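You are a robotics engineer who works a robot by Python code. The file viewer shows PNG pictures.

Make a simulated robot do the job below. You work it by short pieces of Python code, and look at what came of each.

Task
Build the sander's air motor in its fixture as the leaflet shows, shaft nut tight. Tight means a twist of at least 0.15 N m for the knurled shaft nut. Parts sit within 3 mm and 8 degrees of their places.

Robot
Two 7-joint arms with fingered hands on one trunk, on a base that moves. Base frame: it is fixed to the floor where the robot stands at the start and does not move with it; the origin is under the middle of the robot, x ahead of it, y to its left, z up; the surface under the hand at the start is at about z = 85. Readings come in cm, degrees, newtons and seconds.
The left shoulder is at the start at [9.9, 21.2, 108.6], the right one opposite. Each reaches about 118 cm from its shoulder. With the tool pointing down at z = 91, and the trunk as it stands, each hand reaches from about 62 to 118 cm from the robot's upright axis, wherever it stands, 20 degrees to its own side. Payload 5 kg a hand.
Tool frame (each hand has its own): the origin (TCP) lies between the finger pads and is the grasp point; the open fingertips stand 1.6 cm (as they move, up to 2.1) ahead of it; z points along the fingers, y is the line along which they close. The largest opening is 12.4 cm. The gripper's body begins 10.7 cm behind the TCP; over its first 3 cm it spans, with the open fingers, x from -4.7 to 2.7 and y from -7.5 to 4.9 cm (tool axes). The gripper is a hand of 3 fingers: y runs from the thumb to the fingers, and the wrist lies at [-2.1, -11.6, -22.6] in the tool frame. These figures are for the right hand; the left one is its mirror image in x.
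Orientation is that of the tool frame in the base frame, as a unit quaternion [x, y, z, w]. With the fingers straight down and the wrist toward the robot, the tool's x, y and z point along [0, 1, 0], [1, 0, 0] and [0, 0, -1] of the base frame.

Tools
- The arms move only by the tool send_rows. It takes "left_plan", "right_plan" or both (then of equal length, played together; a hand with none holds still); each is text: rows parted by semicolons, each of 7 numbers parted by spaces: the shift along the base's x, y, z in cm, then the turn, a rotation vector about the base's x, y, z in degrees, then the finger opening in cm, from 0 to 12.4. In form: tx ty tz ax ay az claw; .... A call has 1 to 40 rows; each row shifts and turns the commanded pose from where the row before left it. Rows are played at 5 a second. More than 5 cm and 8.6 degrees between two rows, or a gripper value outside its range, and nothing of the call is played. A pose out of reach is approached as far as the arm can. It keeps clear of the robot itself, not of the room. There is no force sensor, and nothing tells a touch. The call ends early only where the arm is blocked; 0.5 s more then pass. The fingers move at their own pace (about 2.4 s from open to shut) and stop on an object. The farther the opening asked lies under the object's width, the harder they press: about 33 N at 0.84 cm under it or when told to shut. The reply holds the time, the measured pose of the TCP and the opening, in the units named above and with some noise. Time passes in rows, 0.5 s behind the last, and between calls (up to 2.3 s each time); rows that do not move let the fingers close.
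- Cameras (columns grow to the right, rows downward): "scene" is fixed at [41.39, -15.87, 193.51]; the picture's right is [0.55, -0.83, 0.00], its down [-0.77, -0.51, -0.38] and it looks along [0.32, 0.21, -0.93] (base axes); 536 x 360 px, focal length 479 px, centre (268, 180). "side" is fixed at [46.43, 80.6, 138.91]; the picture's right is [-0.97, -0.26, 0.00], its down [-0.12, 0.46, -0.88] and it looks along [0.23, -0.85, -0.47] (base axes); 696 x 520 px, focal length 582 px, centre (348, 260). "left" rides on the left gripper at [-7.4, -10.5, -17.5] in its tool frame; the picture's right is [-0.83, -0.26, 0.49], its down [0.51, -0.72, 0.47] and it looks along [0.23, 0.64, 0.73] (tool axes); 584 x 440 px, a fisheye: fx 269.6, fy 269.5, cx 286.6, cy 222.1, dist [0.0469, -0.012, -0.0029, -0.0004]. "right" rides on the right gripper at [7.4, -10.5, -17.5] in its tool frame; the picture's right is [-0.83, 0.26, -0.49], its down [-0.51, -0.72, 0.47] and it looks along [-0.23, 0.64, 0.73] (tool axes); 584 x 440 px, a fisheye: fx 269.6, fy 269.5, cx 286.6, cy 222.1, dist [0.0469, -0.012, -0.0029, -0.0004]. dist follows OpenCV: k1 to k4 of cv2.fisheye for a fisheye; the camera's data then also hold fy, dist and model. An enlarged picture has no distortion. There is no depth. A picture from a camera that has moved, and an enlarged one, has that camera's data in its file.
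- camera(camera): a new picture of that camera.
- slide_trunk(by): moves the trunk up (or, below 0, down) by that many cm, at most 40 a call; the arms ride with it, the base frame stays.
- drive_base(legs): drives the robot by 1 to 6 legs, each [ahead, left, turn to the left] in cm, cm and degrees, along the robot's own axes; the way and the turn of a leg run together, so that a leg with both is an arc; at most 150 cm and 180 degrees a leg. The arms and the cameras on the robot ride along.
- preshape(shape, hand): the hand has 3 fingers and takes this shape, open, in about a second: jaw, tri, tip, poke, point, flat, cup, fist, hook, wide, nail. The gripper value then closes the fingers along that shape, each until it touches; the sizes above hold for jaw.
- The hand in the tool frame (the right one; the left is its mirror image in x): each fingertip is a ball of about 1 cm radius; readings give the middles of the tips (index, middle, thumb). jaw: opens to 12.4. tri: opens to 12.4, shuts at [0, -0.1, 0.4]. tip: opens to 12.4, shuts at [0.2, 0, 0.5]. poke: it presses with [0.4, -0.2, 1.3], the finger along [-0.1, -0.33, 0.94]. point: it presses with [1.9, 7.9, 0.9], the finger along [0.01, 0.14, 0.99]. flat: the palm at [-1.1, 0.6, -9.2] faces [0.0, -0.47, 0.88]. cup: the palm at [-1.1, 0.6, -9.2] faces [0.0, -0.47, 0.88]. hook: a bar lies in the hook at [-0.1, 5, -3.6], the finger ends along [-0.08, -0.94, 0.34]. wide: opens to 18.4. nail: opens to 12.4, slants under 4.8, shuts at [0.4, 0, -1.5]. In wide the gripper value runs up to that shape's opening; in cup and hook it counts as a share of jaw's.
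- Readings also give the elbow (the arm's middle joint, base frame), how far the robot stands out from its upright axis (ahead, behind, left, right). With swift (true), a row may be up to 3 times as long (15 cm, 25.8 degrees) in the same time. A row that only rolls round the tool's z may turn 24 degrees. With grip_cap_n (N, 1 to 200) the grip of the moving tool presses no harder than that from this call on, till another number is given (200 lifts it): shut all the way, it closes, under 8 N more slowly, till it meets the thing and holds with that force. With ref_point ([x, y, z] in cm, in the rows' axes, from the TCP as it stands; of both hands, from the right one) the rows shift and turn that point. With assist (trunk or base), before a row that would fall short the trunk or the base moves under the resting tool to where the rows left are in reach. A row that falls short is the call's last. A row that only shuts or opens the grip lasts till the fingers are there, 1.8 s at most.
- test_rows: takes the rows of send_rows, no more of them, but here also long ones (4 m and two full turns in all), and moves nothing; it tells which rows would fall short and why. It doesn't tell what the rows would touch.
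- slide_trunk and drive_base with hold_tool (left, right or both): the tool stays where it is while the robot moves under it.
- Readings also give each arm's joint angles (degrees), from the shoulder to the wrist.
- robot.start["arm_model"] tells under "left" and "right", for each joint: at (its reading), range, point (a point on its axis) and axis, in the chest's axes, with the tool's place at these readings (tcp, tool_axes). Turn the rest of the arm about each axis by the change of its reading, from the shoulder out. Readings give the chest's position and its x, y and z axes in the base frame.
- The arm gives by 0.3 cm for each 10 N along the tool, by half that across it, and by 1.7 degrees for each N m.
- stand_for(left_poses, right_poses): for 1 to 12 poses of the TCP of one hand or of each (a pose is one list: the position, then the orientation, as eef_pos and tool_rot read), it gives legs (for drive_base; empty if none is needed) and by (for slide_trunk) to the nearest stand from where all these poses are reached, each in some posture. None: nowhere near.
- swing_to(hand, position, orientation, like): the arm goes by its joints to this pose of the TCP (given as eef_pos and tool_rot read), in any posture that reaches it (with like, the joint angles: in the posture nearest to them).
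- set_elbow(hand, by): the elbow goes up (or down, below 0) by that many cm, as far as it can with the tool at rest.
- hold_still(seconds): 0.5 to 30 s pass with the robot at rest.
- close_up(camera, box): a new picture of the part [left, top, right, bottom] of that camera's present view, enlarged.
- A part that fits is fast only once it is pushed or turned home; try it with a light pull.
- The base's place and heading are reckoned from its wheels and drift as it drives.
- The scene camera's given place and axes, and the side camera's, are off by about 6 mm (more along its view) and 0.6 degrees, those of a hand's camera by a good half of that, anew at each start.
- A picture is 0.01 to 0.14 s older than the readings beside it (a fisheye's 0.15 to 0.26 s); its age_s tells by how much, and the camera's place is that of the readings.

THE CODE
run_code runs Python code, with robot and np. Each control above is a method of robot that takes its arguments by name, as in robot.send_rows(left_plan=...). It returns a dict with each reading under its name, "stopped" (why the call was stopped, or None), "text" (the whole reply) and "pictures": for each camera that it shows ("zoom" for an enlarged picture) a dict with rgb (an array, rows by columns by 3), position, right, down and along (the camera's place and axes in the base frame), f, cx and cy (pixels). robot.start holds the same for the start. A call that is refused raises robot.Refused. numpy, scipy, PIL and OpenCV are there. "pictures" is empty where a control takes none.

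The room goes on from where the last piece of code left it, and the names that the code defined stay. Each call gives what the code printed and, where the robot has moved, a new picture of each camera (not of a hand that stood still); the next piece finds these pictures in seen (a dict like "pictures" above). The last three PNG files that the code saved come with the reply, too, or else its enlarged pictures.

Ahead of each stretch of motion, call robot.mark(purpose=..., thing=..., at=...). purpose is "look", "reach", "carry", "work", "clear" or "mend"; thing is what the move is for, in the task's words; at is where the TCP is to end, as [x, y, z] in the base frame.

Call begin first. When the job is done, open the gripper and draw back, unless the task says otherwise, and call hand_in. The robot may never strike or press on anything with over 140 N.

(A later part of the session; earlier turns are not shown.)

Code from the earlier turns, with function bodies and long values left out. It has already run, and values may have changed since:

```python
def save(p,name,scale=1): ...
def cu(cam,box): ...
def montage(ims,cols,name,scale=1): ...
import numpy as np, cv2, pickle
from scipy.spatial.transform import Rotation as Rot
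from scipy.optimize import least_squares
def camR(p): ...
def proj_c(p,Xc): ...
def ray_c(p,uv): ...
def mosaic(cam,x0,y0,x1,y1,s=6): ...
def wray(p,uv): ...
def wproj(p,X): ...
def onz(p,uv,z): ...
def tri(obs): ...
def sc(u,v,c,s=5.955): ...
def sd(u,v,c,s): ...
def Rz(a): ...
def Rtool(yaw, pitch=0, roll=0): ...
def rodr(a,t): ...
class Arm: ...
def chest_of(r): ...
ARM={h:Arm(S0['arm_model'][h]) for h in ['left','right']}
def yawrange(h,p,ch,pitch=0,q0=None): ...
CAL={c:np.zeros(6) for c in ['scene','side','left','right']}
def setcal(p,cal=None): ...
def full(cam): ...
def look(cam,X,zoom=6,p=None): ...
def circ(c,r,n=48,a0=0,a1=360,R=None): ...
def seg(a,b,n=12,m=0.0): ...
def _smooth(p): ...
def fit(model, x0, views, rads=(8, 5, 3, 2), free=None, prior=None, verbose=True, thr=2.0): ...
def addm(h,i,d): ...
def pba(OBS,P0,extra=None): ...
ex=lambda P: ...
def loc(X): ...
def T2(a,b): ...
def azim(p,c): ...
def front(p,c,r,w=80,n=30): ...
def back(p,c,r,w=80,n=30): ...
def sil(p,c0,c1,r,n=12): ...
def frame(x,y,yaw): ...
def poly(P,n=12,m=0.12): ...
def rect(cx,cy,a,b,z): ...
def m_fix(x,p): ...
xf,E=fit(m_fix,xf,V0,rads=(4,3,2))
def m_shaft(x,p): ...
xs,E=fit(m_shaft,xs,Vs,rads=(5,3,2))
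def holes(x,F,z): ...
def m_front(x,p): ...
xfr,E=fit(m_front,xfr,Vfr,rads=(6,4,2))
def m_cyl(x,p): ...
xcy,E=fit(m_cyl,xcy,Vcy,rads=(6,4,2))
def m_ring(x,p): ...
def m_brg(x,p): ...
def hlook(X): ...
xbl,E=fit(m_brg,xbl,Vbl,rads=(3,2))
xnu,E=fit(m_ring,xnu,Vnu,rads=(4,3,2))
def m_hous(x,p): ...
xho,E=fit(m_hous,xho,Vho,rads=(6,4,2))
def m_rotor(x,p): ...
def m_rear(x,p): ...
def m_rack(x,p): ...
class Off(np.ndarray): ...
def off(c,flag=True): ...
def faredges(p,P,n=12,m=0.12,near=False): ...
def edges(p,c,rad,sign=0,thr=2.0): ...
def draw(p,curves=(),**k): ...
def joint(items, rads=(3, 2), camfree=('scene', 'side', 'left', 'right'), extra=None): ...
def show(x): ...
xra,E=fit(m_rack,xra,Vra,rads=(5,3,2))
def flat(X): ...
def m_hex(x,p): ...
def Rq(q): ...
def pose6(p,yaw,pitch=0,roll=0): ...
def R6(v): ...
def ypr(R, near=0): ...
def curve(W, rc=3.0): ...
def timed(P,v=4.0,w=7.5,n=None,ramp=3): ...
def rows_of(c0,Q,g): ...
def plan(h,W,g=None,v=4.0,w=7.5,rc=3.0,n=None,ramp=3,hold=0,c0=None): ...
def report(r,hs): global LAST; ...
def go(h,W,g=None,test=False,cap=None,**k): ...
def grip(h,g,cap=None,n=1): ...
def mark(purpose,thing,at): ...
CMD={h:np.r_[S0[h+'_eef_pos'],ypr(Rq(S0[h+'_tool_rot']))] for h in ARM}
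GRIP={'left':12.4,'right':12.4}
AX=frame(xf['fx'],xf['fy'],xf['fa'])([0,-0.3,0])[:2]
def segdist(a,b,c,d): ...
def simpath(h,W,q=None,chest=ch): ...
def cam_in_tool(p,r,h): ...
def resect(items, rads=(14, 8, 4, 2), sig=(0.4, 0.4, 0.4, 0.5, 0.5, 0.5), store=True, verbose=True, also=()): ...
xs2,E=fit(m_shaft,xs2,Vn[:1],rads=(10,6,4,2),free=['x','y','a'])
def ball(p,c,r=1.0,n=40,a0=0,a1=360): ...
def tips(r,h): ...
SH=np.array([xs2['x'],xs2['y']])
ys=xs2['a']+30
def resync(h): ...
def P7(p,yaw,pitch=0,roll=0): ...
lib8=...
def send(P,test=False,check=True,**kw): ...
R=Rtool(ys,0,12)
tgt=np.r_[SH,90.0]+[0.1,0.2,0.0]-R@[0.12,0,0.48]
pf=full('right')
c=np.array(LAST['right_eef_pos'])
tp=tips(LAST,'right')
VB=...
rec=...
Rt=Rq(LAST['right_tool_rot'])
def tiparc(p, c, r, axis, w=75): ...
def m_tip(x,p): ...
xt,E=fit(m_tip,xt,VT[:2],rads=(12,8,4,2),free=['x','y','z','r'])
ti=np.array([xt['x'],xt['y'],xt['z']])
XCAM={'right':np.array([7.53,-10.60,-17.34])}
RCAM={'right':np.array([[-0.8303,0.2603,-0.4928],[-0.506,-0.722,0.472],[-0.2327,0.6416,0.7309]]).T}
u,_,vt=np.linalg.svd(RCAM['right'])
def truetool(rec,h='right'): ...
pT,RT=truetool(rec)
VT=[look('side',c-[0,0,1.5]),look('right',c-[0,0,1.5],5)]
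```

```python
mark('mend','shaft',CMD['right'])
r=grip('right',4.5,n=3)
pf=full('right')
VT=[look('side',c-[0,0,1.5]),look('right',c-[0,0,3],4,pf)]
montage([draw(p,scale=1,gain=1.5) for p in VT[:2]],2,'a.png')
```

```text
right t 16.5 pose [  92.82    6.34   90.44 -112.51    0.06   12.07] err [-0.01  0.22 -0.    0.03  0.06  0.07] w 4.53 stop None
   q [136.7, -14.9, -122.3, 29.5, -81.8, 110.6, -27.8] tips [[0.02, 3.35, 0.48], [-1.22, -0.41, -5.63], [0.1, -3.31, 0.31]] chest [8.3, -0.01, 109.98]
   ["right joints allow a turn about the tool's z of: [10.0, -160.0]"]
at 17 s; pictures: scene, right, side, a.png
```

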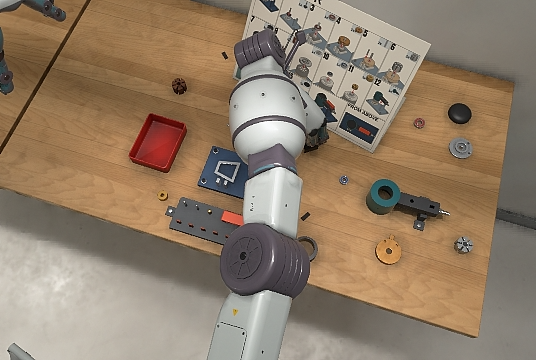

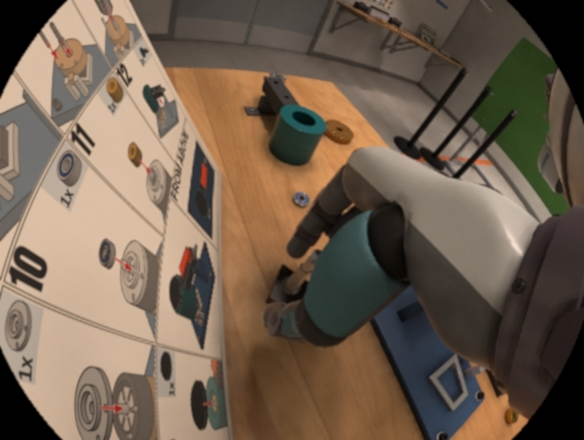

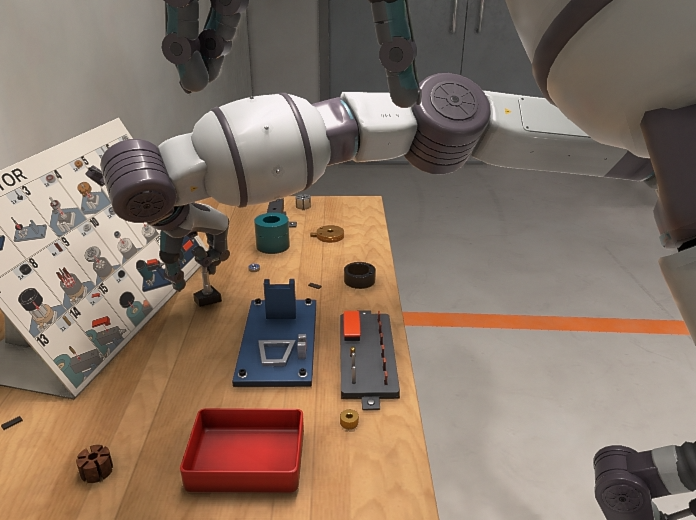

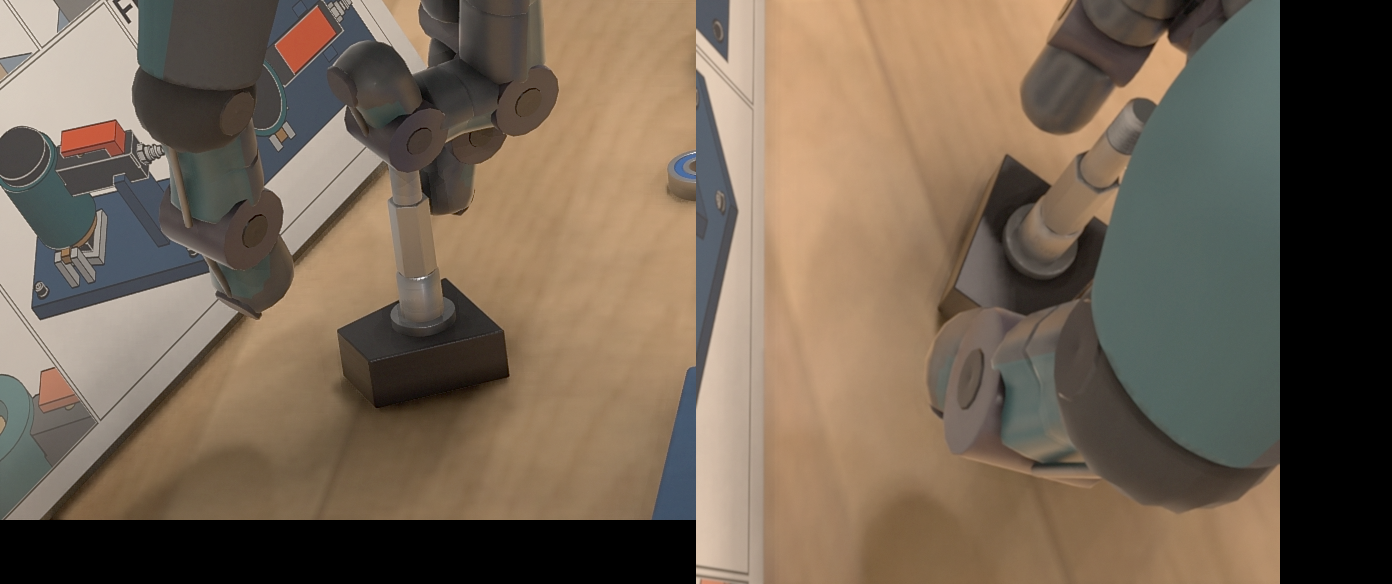

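```python
q=[onz(VT[0],uv,86.53) for uv in [(338,330),(370,363),(505,331),(445,279)]]; print(q)
nar=(q[0]+q[1])/2; wide=(q[2]+q[3])/2; d=(nar-wide)/np.linalg.norm(nar-wide); c0=wide+d*1.587
xs3=dict(xs); xs3.update(x=c0[0],y=c0[1],a=np.degrees(np.arctan2(d[1],d[0]))-90)
xs3,E=fit(m_shaft,xs3,VT[:1],rads=(5,3,2),free=['x','y','a'])
montage([draw(VT[0],m_shaft(xs3,VT[0]),X=[xs3['x'],xs3['y'],88],half=150,scale=1.5,gain=1.5)],1,'a.png')
SH=np.array([xs3['x'],xs3['y']])
W=[pose6(CMD['right'][:3]+[0,0,6],ys,0,12),pose6([SH[0],SH[1],98],xs3['a']+30-60,0,0)]
print(W); go('right',W,test=True)
```

```text
[array([93.442,  6.34 , 86.53 ]), array([91.731,  7.683, 86.53 ]), array([88.847,  5.121, 86.53 ]), array([91.807,  2.962, 86.53 ])]
x=91.293(0.006) y=5.285(0.007) a=-37.125(0.399) | n 97 med 0.31
[array([  92.832,    6.119,   96.445, -112.54 ,    0.   ,   12.   ]), array([ 91.293,   5.285,  98.   , -67.125,   0.   ,   0.   ])]
11 rows: ok
at 17 s; pictures: scene, side, a.png
```

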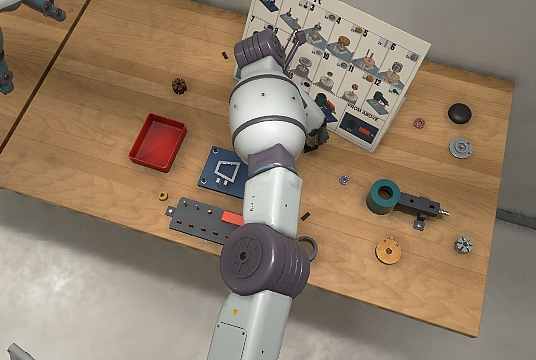

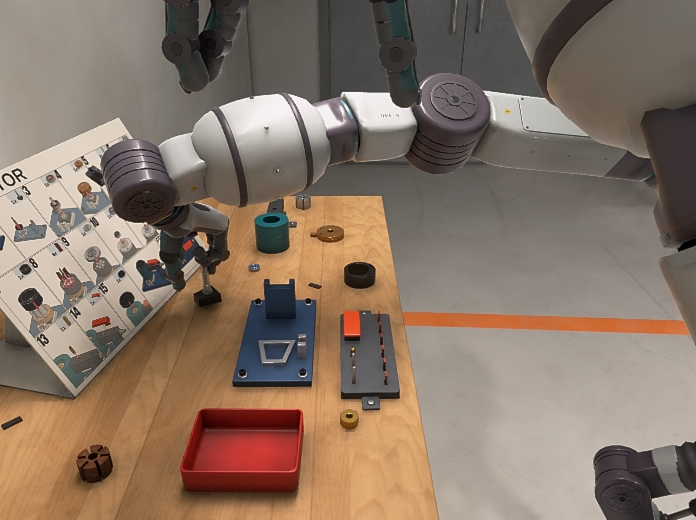

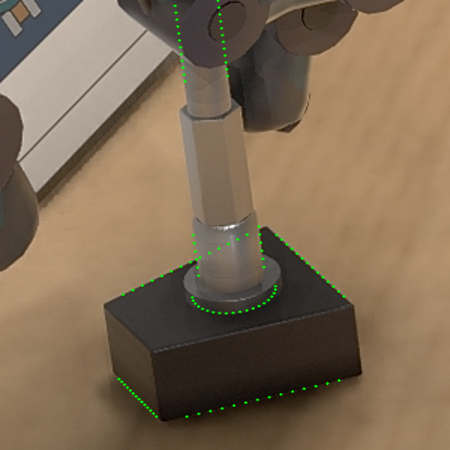

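```python
ys=xs3['a']+30
mark('mend','shaft',[*SH,97.5])
r=go('right',[pose6(CMD['right'][:3]+[0,0,6.5],CMD['right'][3],0,12),pose6([SH[0],SH[1],97.5],ys)],rc=2.0,v=3)
r=robot.preshape(shape='tri',hand='right'); report(r,['right']); GRIP['right']=12.4
```

```text
right t 20.8 pose [91.27  5.41 97.46 -6.81  0.26 -0.23] err [-0.02  0.12 -0.04  0.32  0.26 -0.23] w 4.51 stop None
   q [141.7, 17.6, -99.5, 80.2, -110.1, 75.4, -106.8] tips [[0.02, 3.35, 0.48], [-1.24, -0.42, -5.55], [0.1, -3.31, 0.31]] chest [8.34, -0.11, 109.69]
   ["right joints allow a turn about the tool's z of: [90.0, -50.0]"]
right t 21.7 pose [91.28  5.4  97.43 -6.97  0.25 -0.07] err [-0.01  0.11 -0.07  0.15  0.25 -0.07] w 11.88 stop None
   q [141.7, 17.6, -99.5, 80.1, -110.1, 75.4, -106.7] tips [[1.23, 6.99, 0.38], [-1.3, 6.31, 0.5], [0.01, -7.07, 0.32]] chest [8.34, -0.1, 109.69]
at 22 s; pictures: scene, right, side
```

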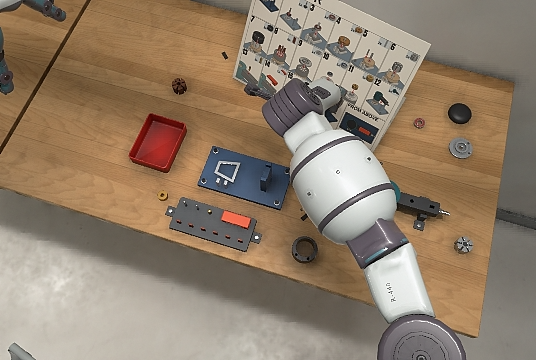

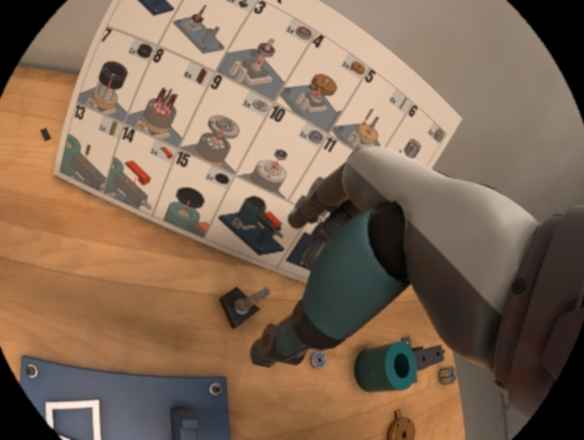

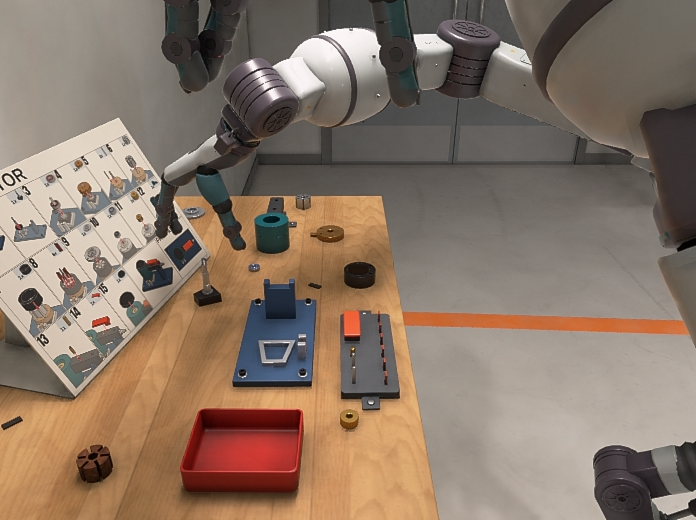

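```python
def where(h='right',items=None,extra=(),store=True,rads=(20,14,8,4,2)):
    pf=full(h); its=[]
    for m,x,Xs in items:
        vs=[]
        for X in Xs:
            uv=wproj(pf,X)[0]
            if 15<uv[0]<570 and 15<uv[1]<425 and (np.array(X)-pf['t'])@pf['R'][:,2]>0.45*np.linalg.norm(np.array(X)-pf['t']): vs.append(look(h,X,5,pf))
        if vs: its.append((m,x,vs))
    rec=resect(its,rads=rads,also=[pf]+list(extra),store=store); rec['its']=its; rec['pf']=pf
    pT,RT=truetool(rec,h); rec['p']=pT; rec['RT']=RT; rec['v']=np.r_[pT,ypr(RT,CMD[h][3])]
    print('true',rec['v'],'true-cmd',rec['v']-CMD[h],'true-eef',pT-LAST[h+'_eef_pos'],'true-FK',pT-ARM[h].fk(LAST[h+'_joint angles'],chest_of(LAST))[0])
    return rec
def hlook_(rec,X,zoom=6):
    z=look(rec['cam'],X,zoom,rec['pf']); z['R'],z['t']=rec['R'],rec['t']; return z
def showrec(rec,name='b.png',s=0.5):
    montage([draw(p,m(x,p),scale=s) for m,x,vs in rec['its'] for p in vs],5,name)
FF=frame(xf['fx'],xf['fy'],xf['fa'])
I_FIX=(m_fix,xf,[FF([0,2,86.5]),FF([0,-13,86.5])]); I_BL=(m_brg,xbl,[[xbl['x'],xbl['y'],85.4]]); I_HO=(m_hous,xho,[[xho['x'],xho['y'],89]]); I_FR=(m_front,xfr,[[xfr['x'],xfr['y'],86]]); I_CY=(m_cyl,xcy,[[xcy['x'],xcy['y'],86]])
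rec=where('right',[I_FIX,I_BL,I_HO,I_FR,(m_shaft,xs3,[[*SH,88]])]); showrec(rec)
d=rec['v']-CMD['right']
tgt=pose6([*SH,90.45],ys)-d
mark('reach','shaft',tgt)
r=go('right',[tgt],g=3.0,v=1.0,hold=2)
```

```text
resect dt [-0.031 -0.005 -0.   ] drot [ 0.034 -0.06  -0.057] sd [0.025 0.008 0.004 0.043 0.014 0.015] med [(102, 0.66), (123, 0.38), (175, 0.25), (112, 0.4)]
true [91.251  5.187 97.567 -6.972  0.215 -0.061] true-cmd [-0.042 -0.099  0.067  0.153  0.215 -0.061] true-eef [-0.029 -0.213  0.137] true-FK [-0.11  -0.058  0.192]
right t 24.5 pose [91.32  5.6  90.2  -6.97  0.25 -0.07] err [-0.02  0.22 -0.18  0.31  0.46 -0.13] w 3.11 stop None
   q [137.4, 17.7, -101.7, 81.5, -114.5, 72.4, -103.1] tips [[1.18, 2.44, 0.57], [-1.2, 2.52, 0.41], [0.02, -2.59, 0.22]] chest [8.34, -0.1, 109.69]
   ["right joints allow a turn about the tool's z of: [100.0, -50.0]"]
at 25 s; pictures: scene, right, side, b.png
```

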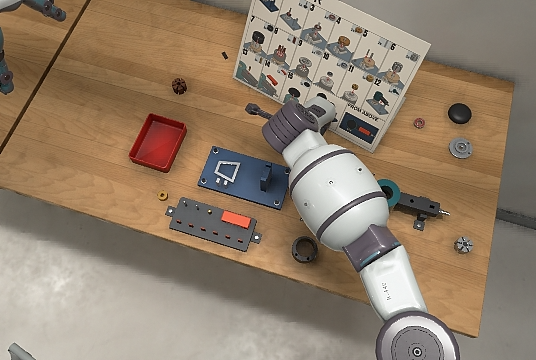

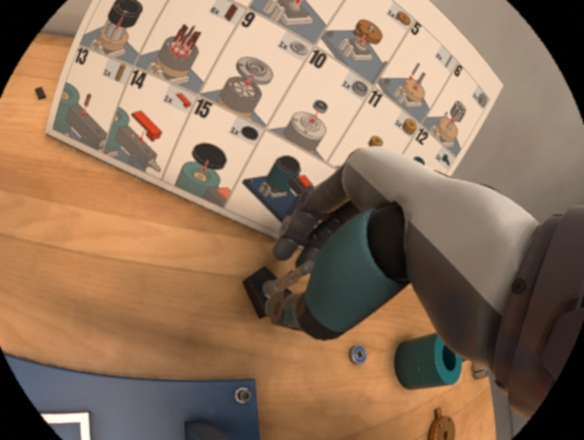

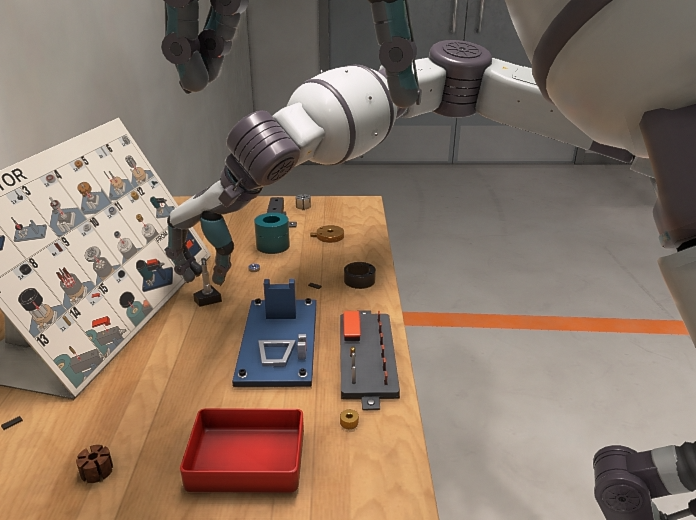

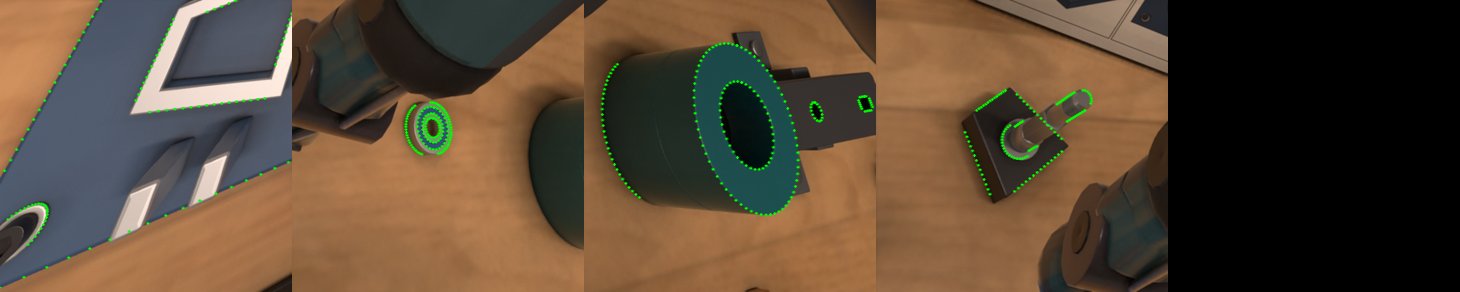

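```python
rec=where('right',[I_FIX,I_BL,I_HO,(m_shaft,xs3,[[*SH,88]])])
def intool(rec,X): return (np.array(X)-rec['p'])@rec['RT']
print('shaft in tool',intool(rec,[*SH,89.9]))
c=np.r_[SH,89.5]; VT=[look('side',c),hlook_(rec,c,5)]
tp=np.array(LAST['right_fingertips'])@rec['RT'].T+rec['p']
montage([draw(p,[ball(p,t) for t in tp]+m_shaft(xs3,p),X=c,half=(200,230),scale=1.2,gain=1.5) for p in VT[:2]],2,'a.png')
```

```text
resect dt [0.046 0.052 0.082] drot [-0.093 -0.035 -0.082] sd [0.021 0.009 0.018 0.041 0.032 0.014] med [(124, 0.24), (78, 0.27), (82, 0.28)]
true [91.325  5.331 90.343 -7.055  0.159 -0.163] true-cmd [-0.01  -0.054 -0.04   0.223  0.374 -0.224] true-eef [ 0.005 -0.269  0.143] true-FK [-0.072 -0.038  0.179]
shaft in tool [-0.048 -0.027  0.443]
at 25 s; pictures: a.png
```

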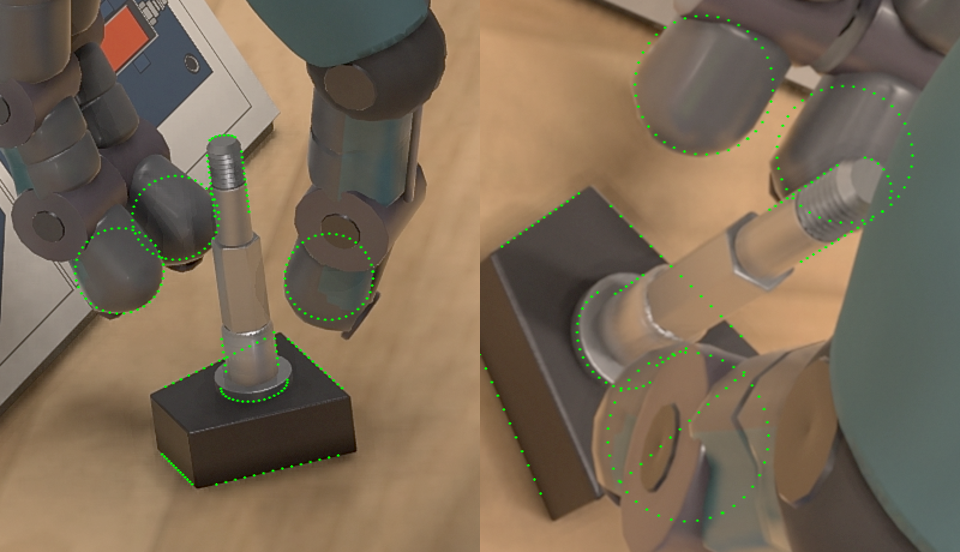

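```python
t2=CMD['right'].copy(); t2[:3]+=rec['RT']@[-0.05,-0.3,0]
Q=np.array([t2,t2,t2]); r=send({'right':(Q,np.array([2.0,2.0,0]))},grip_cap_n=8)
rec=where('right',[I_FIX,I_BL,I_HO],store=False)
VT=[look('side',c),hlook_(rec,c,5)]
x3,E=fit(m_shaft,xs3,VT[:1],rads=(8,4,2),free=['x','y','a'])
tp=np.array(LAST['right_fingertips'])@rec['RT'].T+rec['p']
montage([draw(p,[ball(p,t) for t in tp]+m_shaft(xs3,p),X=c,half=(200,230),scale=1.2,gain=1.5) for p in VT[:2]],2,'a.png')
```

```text
right t 26.8 pose [91.01  5.39 90.37 -6.97  0.25 -0.07] err [-0.02  0.02 -0.01  0.31  0.46 -0.13] w 0.0 stop None
   q [137.4, 17.9, -101.7, 82.1, -114.6, 72.5, -102.7] tips [[1.19, 0.61, 0.49], [-1.15, 0.93, 0.57], [-0.01, -1.17, 0.4]] chest [8.34, -0.1, 109.69]
   ["right joints allow a turn about the tool's z of: [100.0, -50.0]"]
resect dt [ 0.025  0.068 -0.048] drot [-0.087  0.104 -0.141] sd [0.063 0.014 0.044 0.115 0.063 0.034] med [(125, 0.24), (75, 0.31)]
true [91.064  5.277 90.247 -7.038  0.147 -0.141] true-cmd [ 0.032 -0.095 -0.135  0.239  0.362 -0.202] true-eef [ 0.054 -0.113 -0.123] true-FK [-0.022 -0.122  0.169]
x=91.275(0.006) y=5.248(0.006) a=-35.167(0.312) | n 111 med 0.22
at 27 s; pictures: scene, right, side, a.png
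```

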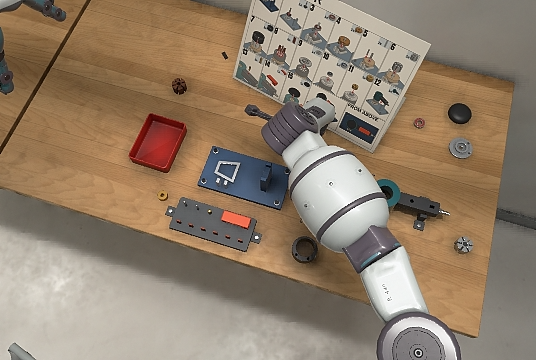

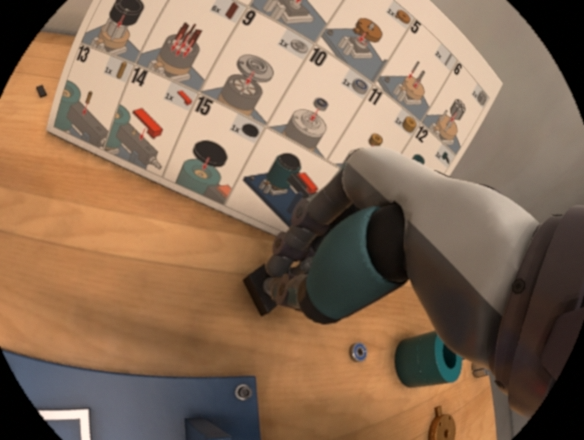

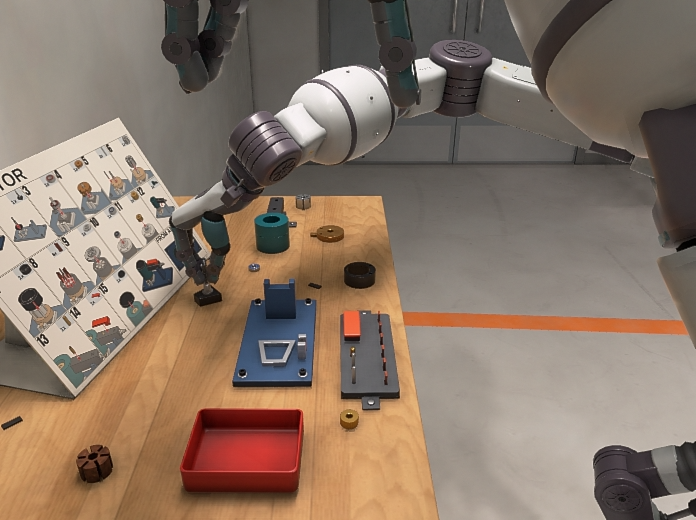

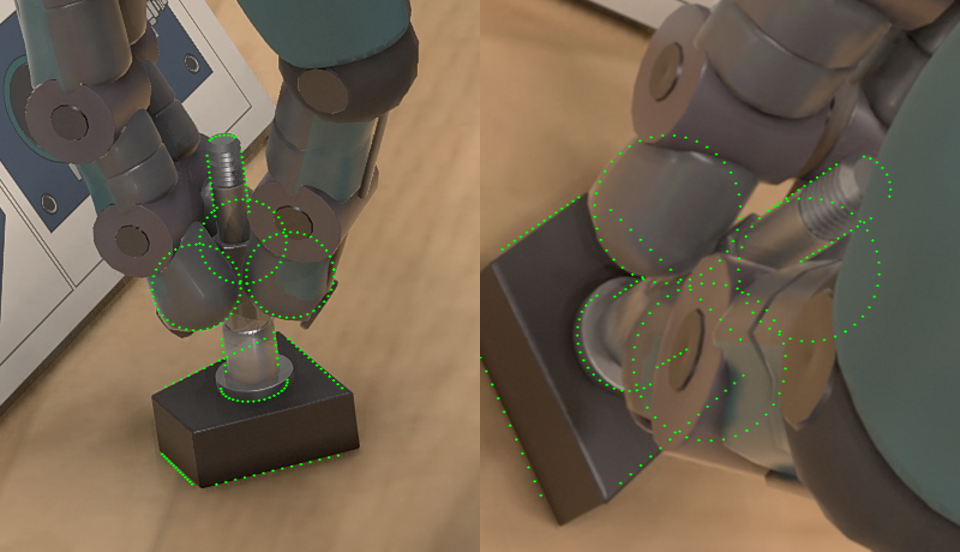

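```python
mark('carry','shaft',[*AX,91.6])
r=go('right',[CMD['right']+[0,0,2.0,0,0,0]],v=0.8,ramp=2,hold=2)
def m_shaftT(x,p):
    # shaft with tilt: tx,ty (deg about base x,y), pivot at base bottom centre
    R=Rot.from_rotvec(np.radians([x['tx'],x['ty'],0])).as_matrix(); o=np.array([x['x'],x['y'],x['z0']])
    return [off((np.asarray(c)-o)@R.T+o,isinstance(c,Off)) for c in m_shaft(x,p)]
c=np.r_[SH,90.5]; VT=[look('side',c)]
x4=dict(x3,z0=x3['z0']+2,tx=0,ty=0)
x4,E=fit(m_shaftT,x4,VT,rads=(10,6,3,2),free=['x','y','a','z0','tx','ty'],prior=dict(z0=(x4['z0'],0.3),tx=(0,3),ty=(0,3)))
montage([draw(p,m_shaftT(x4,p),X=c,half=(200,230),scale=1.2,gain=1.5) for p in VT[:2]],1,'a.png')
```

```text
right t 28.3 pose [91.13  5.57 92.41 -6.97  0.25 -0.07] err [ 0.1   0.2   0.03  0.31  0.46 -0.13] w 0.0 stop None
   q [138.6, 17.9, -100.8, 81.8, -113.4, 73.5, -103.8] tips [[1.21, 0.42, 0.37], [-1.27, 0.77, 0.4], [0.13, -0.77, 0.12]] chest [8.36, -0.1, 109.69]
   ["right joints allow a turn about the tool's z of: [100.0, -50.0]"]
x=91.871(0.099) y=4.043(0.170) a=-53.126(0.383) z0=86.251(0.116) tx=1.648(0.363) ty=3.929(0.247) | n 98 med 0.66
at 28 s; pictures: scene, right, side, a.png
```

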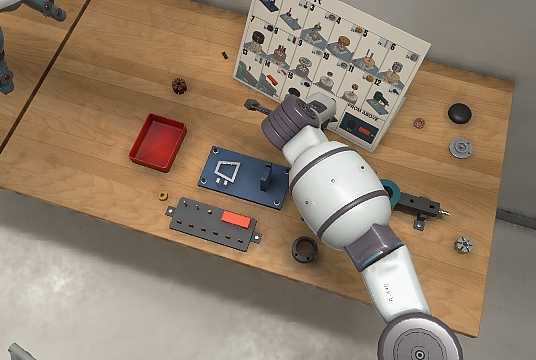

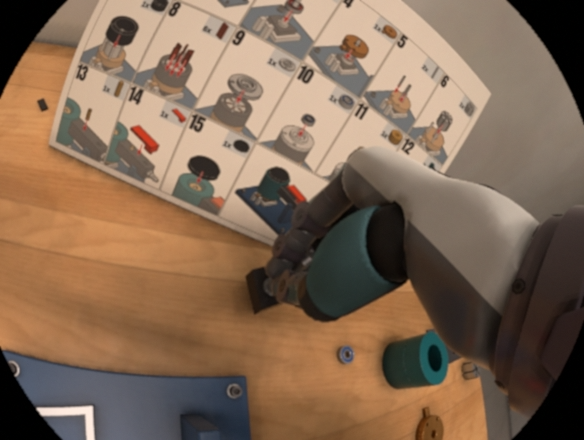

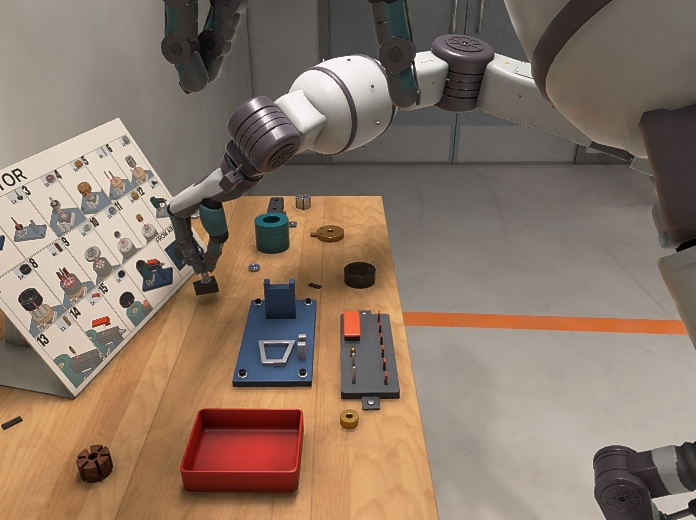

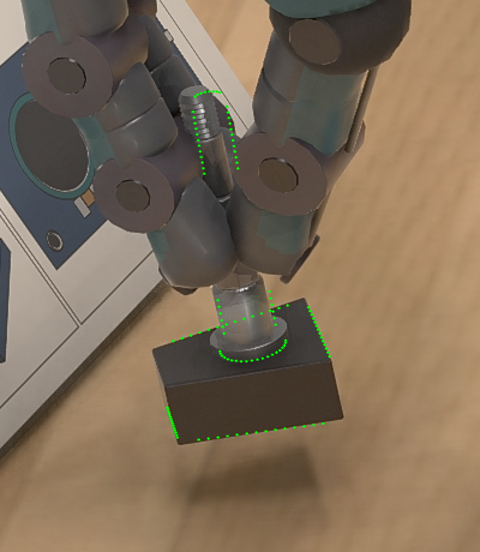

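```python
r=robot.hold_still(seconds=0.6); report(r,['right'])
rec=where('right',[I_FIX,I_BL,I_HO],store=False)
VT=[look('side',c),hlook_(rec,c,5),look('left',c)]
x4=dict(x3,z0=x3['z0']+2,tx=0,ty=4,a=-52,x=91.35,y=5.2)
x4,E=fit(m_shaftT,x4,VT[:2],rads=(16,10,6,3,2),free=['x','y','a','z0','tx','ty'],prior=dict(z0=(x4['z0'],0.1),tx=(0,3),ty=(0,3)))
montage([draw(p,m_shaftT(x4,p),X=c,half=(200,230),scale=1.2,gain=1.5) for p in VT],3,'a.png')
```

```text
right t 28.9 pose [91.12  5.57 92.39 -6.97  0.25 -0.07] err [ 0.09  0.2   0.01  0.31  0.46 -0.13] w 0.0 stop None
   q [138.6, 17.9, -100.8, 81.8, -113.4, 73.5, -103.8] tips [[1.21, 0.42, 0.37], [-1.27, 0.77, 0.4], [0.13, -0.77, 0.12]] chest [8.36, -0.1, 109.69]
resect dt [ 0.037 -0.101  0.133] drot [ 0.056  0.023 -0.228] sd [0.044 0.016 0.036 0.079 0.051 0.03 ] med [(126, 0.25), (121, 0.26)]
true [91.068  5.264 92.425 -7.033  0.141 -0.055] true-cmd [ 0.037 -0.107  0.043  0.244  0.356 -0.115] true-eef [-0.052 -0.306  0.035] true-FK [-0.041 -0.178  0.133]
x=91.145(0.006) y=5.249(0.006) a=-53.845(0.196) z0=87.071(0.008) tx=1.195(0.114) ty=5.901(0.115) | n 178 med 0.32
at 29 s; pictures: scene, side, a.png
```

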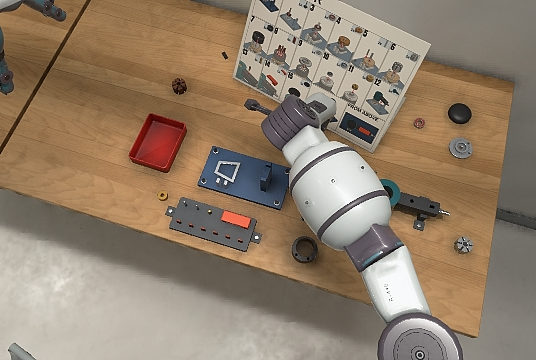

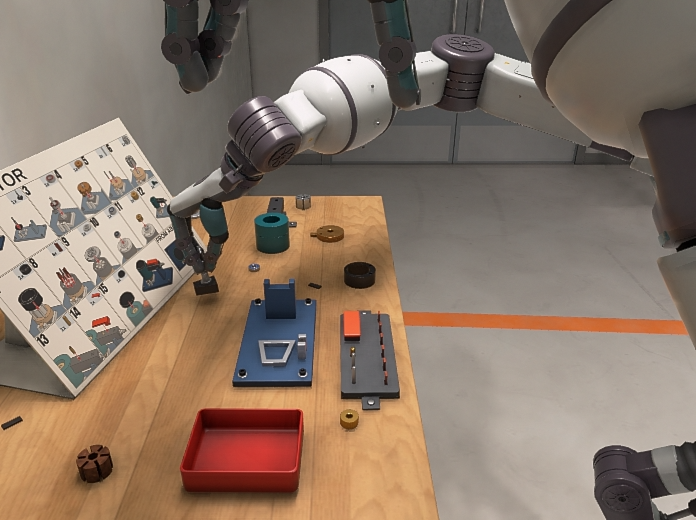

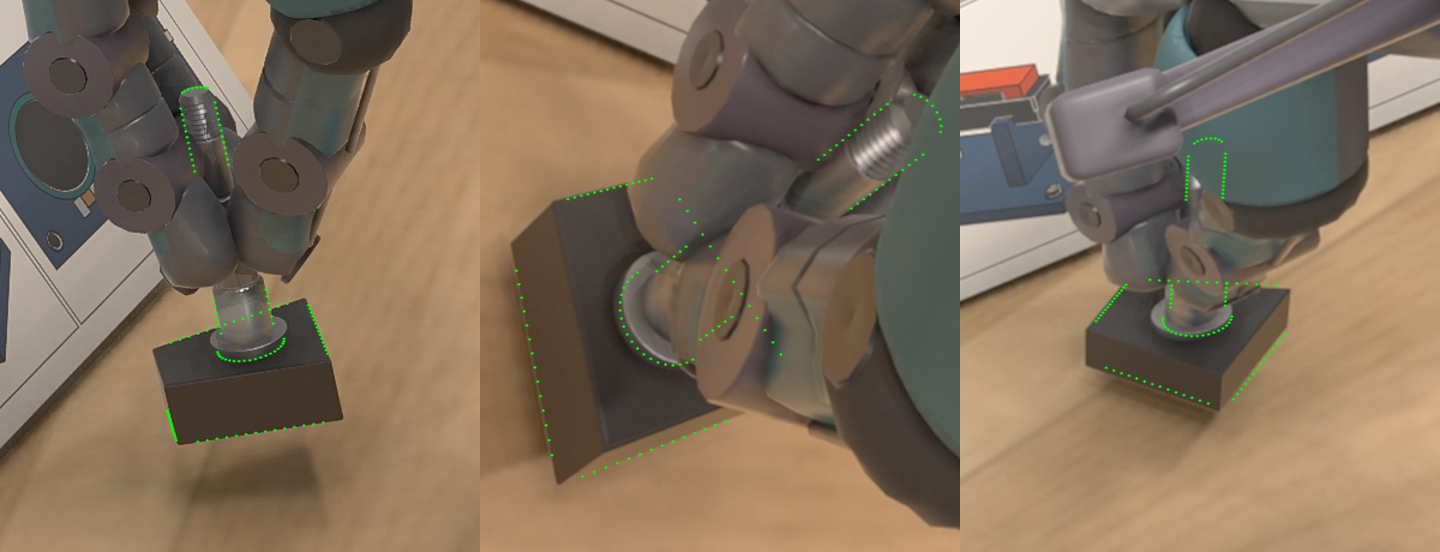

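```python
def Rpart(x): return Rot.from_rotvec(np.radians([x.get('tx',0),x.get('ty',0),0])).as_matrix()@Rz(x.get('a',0))
def tool_for(rec,Rp,pp,Rg,pg,near=None):
    # true tool pose that brings the held part (Rp,pp) to (Rg,pg)
    D=Rg@Rp.T; return np.r_[np.array(pg)+D@(rec['p']-pp),ypr(D@rec['RT'],rec['v'][3] if near is None else near)]
FA=xf['fa']
vt=tool_for(rec,Rpart(x4),np.array([x4['x'],x4['y'],x4['z0']]),Rz(FA),[*AX,87.7],60); d=rec['v']-CMD['right']; d[3:]=0
tg=vt-d; print(vt,tg)
mid=(CMD['right']+tg)/2; mid[:3]=[82.5,14.5,97]
W=[CMD['right']+[0,0,4,0,0,0],mid,tg+[0,0,3.8,0,0,0],tg]
go('right',W+[tg-[0,0,1.5,0,0,0]],test=True)
r=go('right',W,v=2.5,w=6,rc=[2,5,2],hold=2)
```

```text
[73.665 17.181 93.016 62.921  6.144 -0.52 ] [73.628 17.288 92.973 62.921  6.144 -0.52 ]
15 rows: ok
right t 33.2 pose [73.53 17.49 92.89 63.04  6.47 -0.45] err [-0.1   0.2  -0.08  0.12  0.33  0.07] w 0.0 stop None
   q [132.7, 24.6, -91.9, 100.3, -96.0, 47.7, -162.9] tips [[1.21, 0.42, 0.37], [-1.33, 0.62, 0.41], [0.13, -0.63, 0.15]] chest [8.28, -0.03, 109.96]
   ["right joints allow a turn about the tool's z of: [360.0, 0.0]"]
at 33 s; pictures: scene, right, side
```

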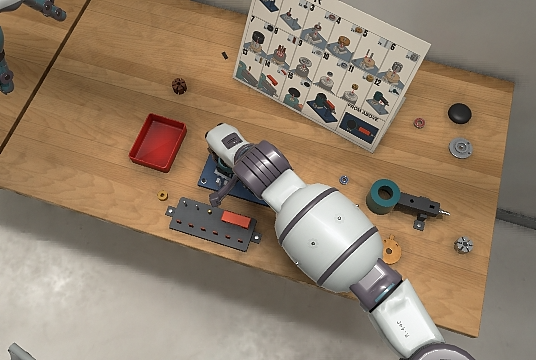

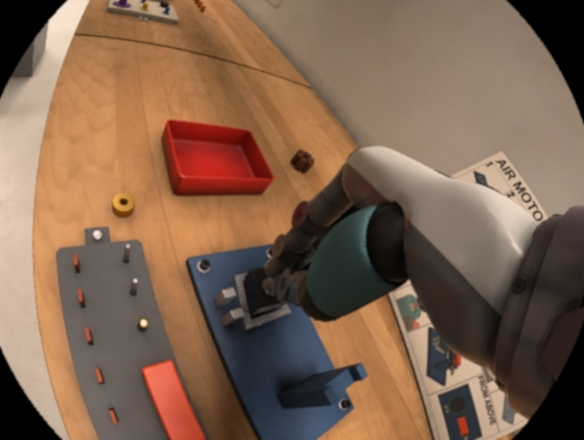

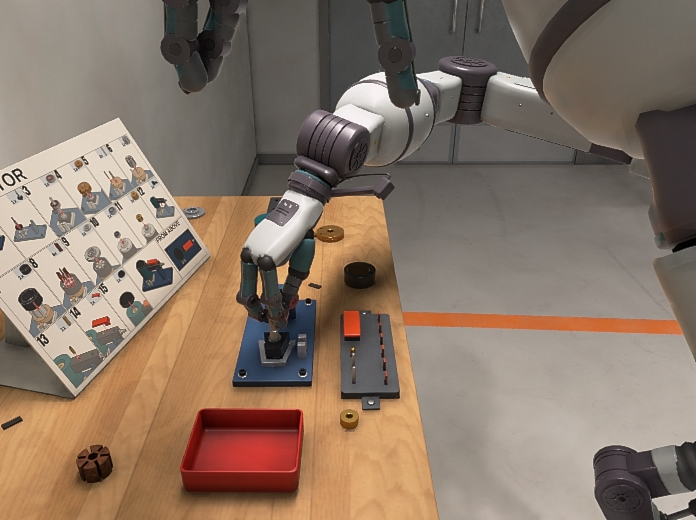

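```python
RK=frame(xra['x'],xra['y'],xra['a'])
I_FIX=(m_fix,xf,[FF([-1,2,86.5]),FF([0,-13,86.5])]); I_RA=(m_rack,xra,[RK([2.2,-3,87]),RK([2.2,-12,87])]); I_NU=(m_ring,xnu,[[xnu['x'],xnu['y'],85.6]])
rec=where('right',[I_FIX,I_RA,I_NU])
c=np.r_[AX,89]; VT=[look('side',c),hlook_(rec,c,5),look('scene',c)]
x5=dict(x4,x=AX[0],y=AX[1],z0=87.7,tx=0,ty=0,a=FA)
x5,E=fit(m_shaftT,x5,VT[:2],rads=(16,10,6,3,2),free=['x','y','a','z0','tx','ty'],prior=dict(z0=(x5['z0'],0.2),tx=(0,3),ty=(0,3)))
montage([draw(p,m_shaftT(x5,p)+m_fix(xf,p),X=c,half=(200,230),scale=1.2,gain=1.5) for p in VT],3,'a.png')
```

```text
resect dt [-0.237 -0.082  0.132] drot [ 0.101 -0.073 -0.091] sd [0.012 0.011 0.008 0.025 0.03  0.013] med [(178, 0.33), (112, 0.28), (78, 0.74)]
true [73.597 17.358 92.979 63.097  6.544 -0.405] true-cmd [-0.031  0.07   0.006  0.176  0.4    0.115] true-eef [ 0.067 -0.132  0.089] true-FK [-0.052 -0.086  0.074]
x=73.833(0.006) y=17.892(0.007) a=13.836(0.228) z0=87.456(0.007) tx=-1.313(0.101) ty=2.167(0.085) | n 161 med 0.62
at 33 s; pictures: a.png
```

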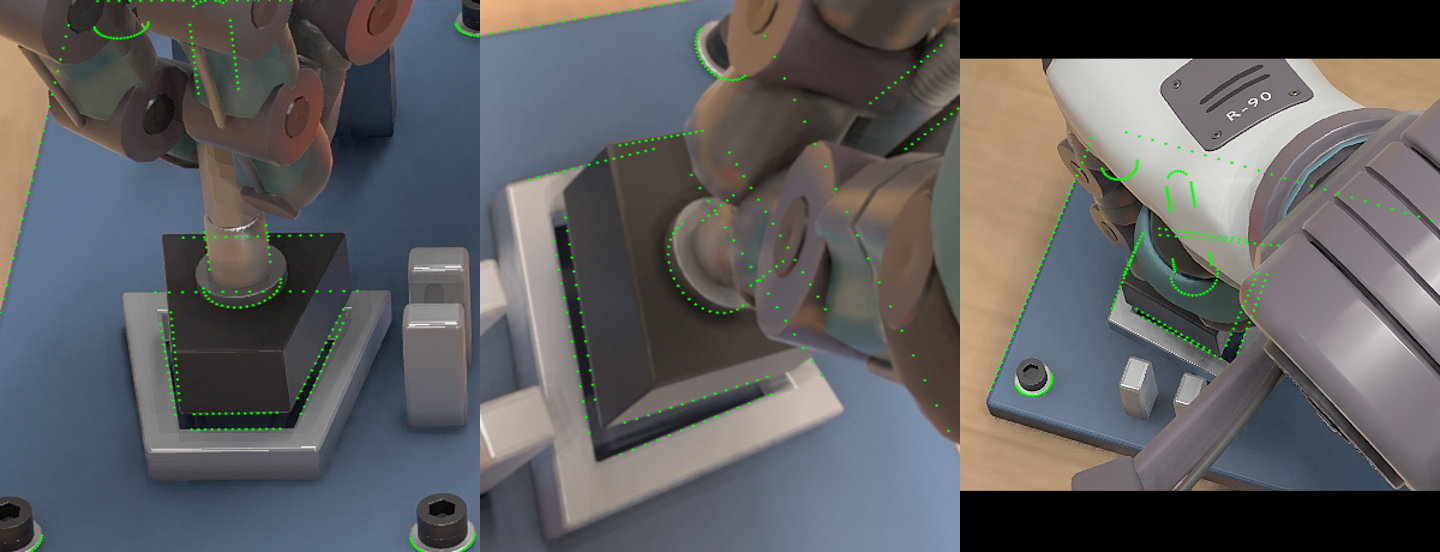

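```python
def uncrop(p,X,half,scale,uv,dx=0,dy=0):
    c=wproj(p,X)[0]; hw,hh=(half,half) if np.isscalar(half) else half
    return np.array([int(c[0]-hw)+(uv[0]-dx+0.5)/scale,int(c[1]-hh)+(uv[1]-dy+0.5)/scale])
def pnp(x,obs,free,prior=None,zk='z0'):
    def res(v):
        y=dict(x); y.update(zip(free,v)); R=Rpart(y); o=np.array([y['x'],y['y'],y[zk]])
        return np.concatenate([wproj(p,R@np.array(L)+o)[0]-uv for p,L,uv in obs]+[[(y[k]-m)/s for k,(m,s) in (prior or {}).items()]])
    s=least_squares(res,[x[k] for k in free]); y=dict(x); y.update(zip(free,s.x)); print('pnp',{k:round(y[k],3) for k in free},'rms',np.sqrt(np.mean(s.fun**2)).round(2)); return y
w1,w2,l1,l2,hh=[xs[k] for k in('w1','w2','l1','l2','h')]
U=lambda i,uv:uncrop(VT[i],c,(200,230),1.2,uv,480*i)
obs=[(VT[0],(w1,l1,0),U(0,(177,412))),(VT[0],(-w1,l1,0),U(0,(288,412))),(VT[0],(w1,l1,hh),U(0,(175,351))),(VT[0],(-w1,l1,hh),U(0,(287,351))),(VT[0],(w2,-l2,hh),U(0,(163,234))),(VT[0],(-w2,-l2,hh),U(0,(347,233))),
(VT[1],(-w1,l1,hh),U(1,(607,147))),(VT[1],(-w2,-l2,hh),U(1,(650,390))),(VT[1],(-w1,l1,0),U(1,(563,192))),(VT[1],(-w2,-l2,0),U(1,(605,426)))]
x5=pnp(x5,obs,['x','y','z0','a','tx','ty'])
x6,E=fit(m_shaftT,x5,VT[:2],rads=(3,2),free=['x','y','a','z0','tx','ty'])
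montage([draw(p,m_shaftT(x6,p),X=c-[0,0,1],half=(150,150),scale=1.8,gain=1.5) for p in VT[:2]],2,'a.png')
```

```text
pnp {'x': np.float64(73.857), 'y': np.float64(17.892), 'z0': np.float64(87.533), 'a': np.float64(13.803), 'tx': np.float64(-2.144), 'ty': np.float64(0.125)} rms 1.59
x=73.864(0.007) y=17.876(0.004) a=12.916(0.199) z0=87.462(0.006) tx=-2.474(0.089) ty=0.478(0.089) | n 167 med 0.72
at 33 s; pictures: a.png
```

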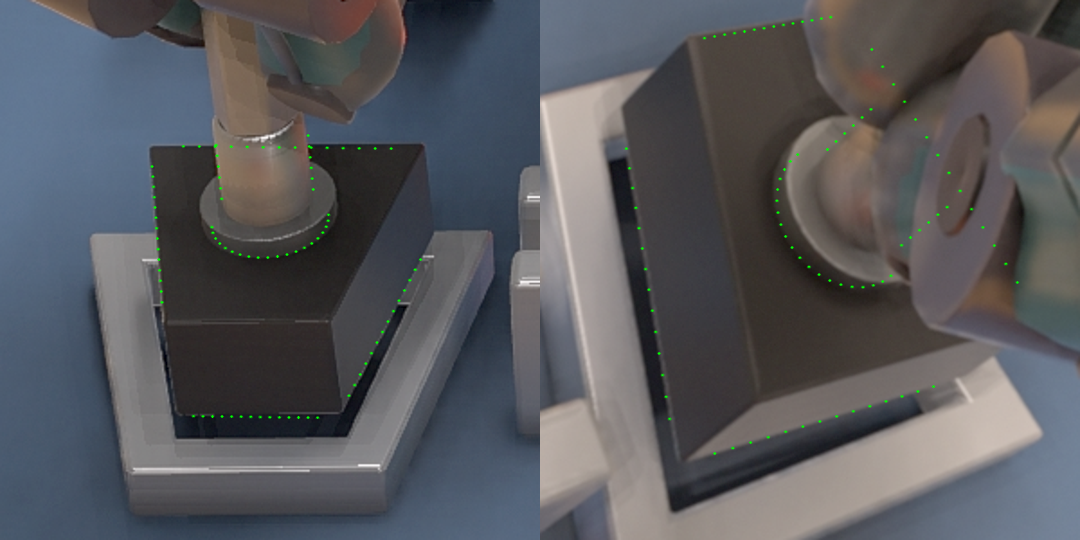

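```python
def delta_cmd(h,rec,x,Rg,pg,zk='z0'):
    # command that moves the held part from pose x to (Rg,pg), as a relative move
    vt=tool_for(rec,Rpart(x),np.array([x['x'],x['y'],x[zk]]),Rg,pg); return CMD[h]+vt-rec['v']
tg=delta_cmd('right',rec,x5,Rz(FA),[*AX,87.2]); print(tg-CMD['right'])
r=go('right',[tg],n=3,hold=2,ramp=1)
rec=where('right',[I_FIX,I_RA])
VT=[look('side',c),hlook_(rec,c,5)]
x5=dict(x4,x=AX[0],y=AX[1],z0=87.2,tx=0,ty=0,a=FA)
x6,E=fit(m_shaftT,x5,VT[:2],rads=(6,3,2),free=['x','y','a','z0','tx','ty'])
montage([draw(p,m_shaftT(x5,p),X=c-[0,0,1],half=(150,150),scale=1.8,gain=1.5) for p in VT[:2]],2,'a.png')
```

```text
[ 0.159 -0.38  -0.357  2.167  1.967  0.868]
right t 34.2 pose [73.76 17.01 92.61 65.47  8.1   0.  ] err [-0.03  0.1  -0.01  0.38 -0.02 -0.35] w 0.0 stop None
   q [131.2, 25.8, -90.9, 100.3, -94.0, 46.0, -167.4] tips [[1.21, 0.42, 0.37], [-1.33, 0.62, 0.41], [0.13, -0.63, 0.15]] chest [8.27, -0.02, 109.96]
   ["right joints allow a turn about the tool's z of: [360.0, 0.0]"]
resect dt [-0.276 -0.145 -0.006] drot [ 0.117 -0.086 -0.076] sd [0.011 0.01  0.008 0.022 0.027 0.015] med [(173, 0.28), (121, 0.26)]
true [73.677 16.897 92.598 65.422  8.136  0.094] true-cmd [-0.11  -0.011 -0.018  0.334  0.025 -0.254] true-eef [-0.083 -0.113 -0.012] true-FK [-0.033 -0.159 -0.08 ]
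x=73.851(0.005) y=17.670(0.005) a=16.272(0.269) z0=87.271(0.006) tx=-0.154(0.093) ty=1.756(0.099) | n 139 med 0.50
at 34 s; pictures: scene, right, side, a.png
```

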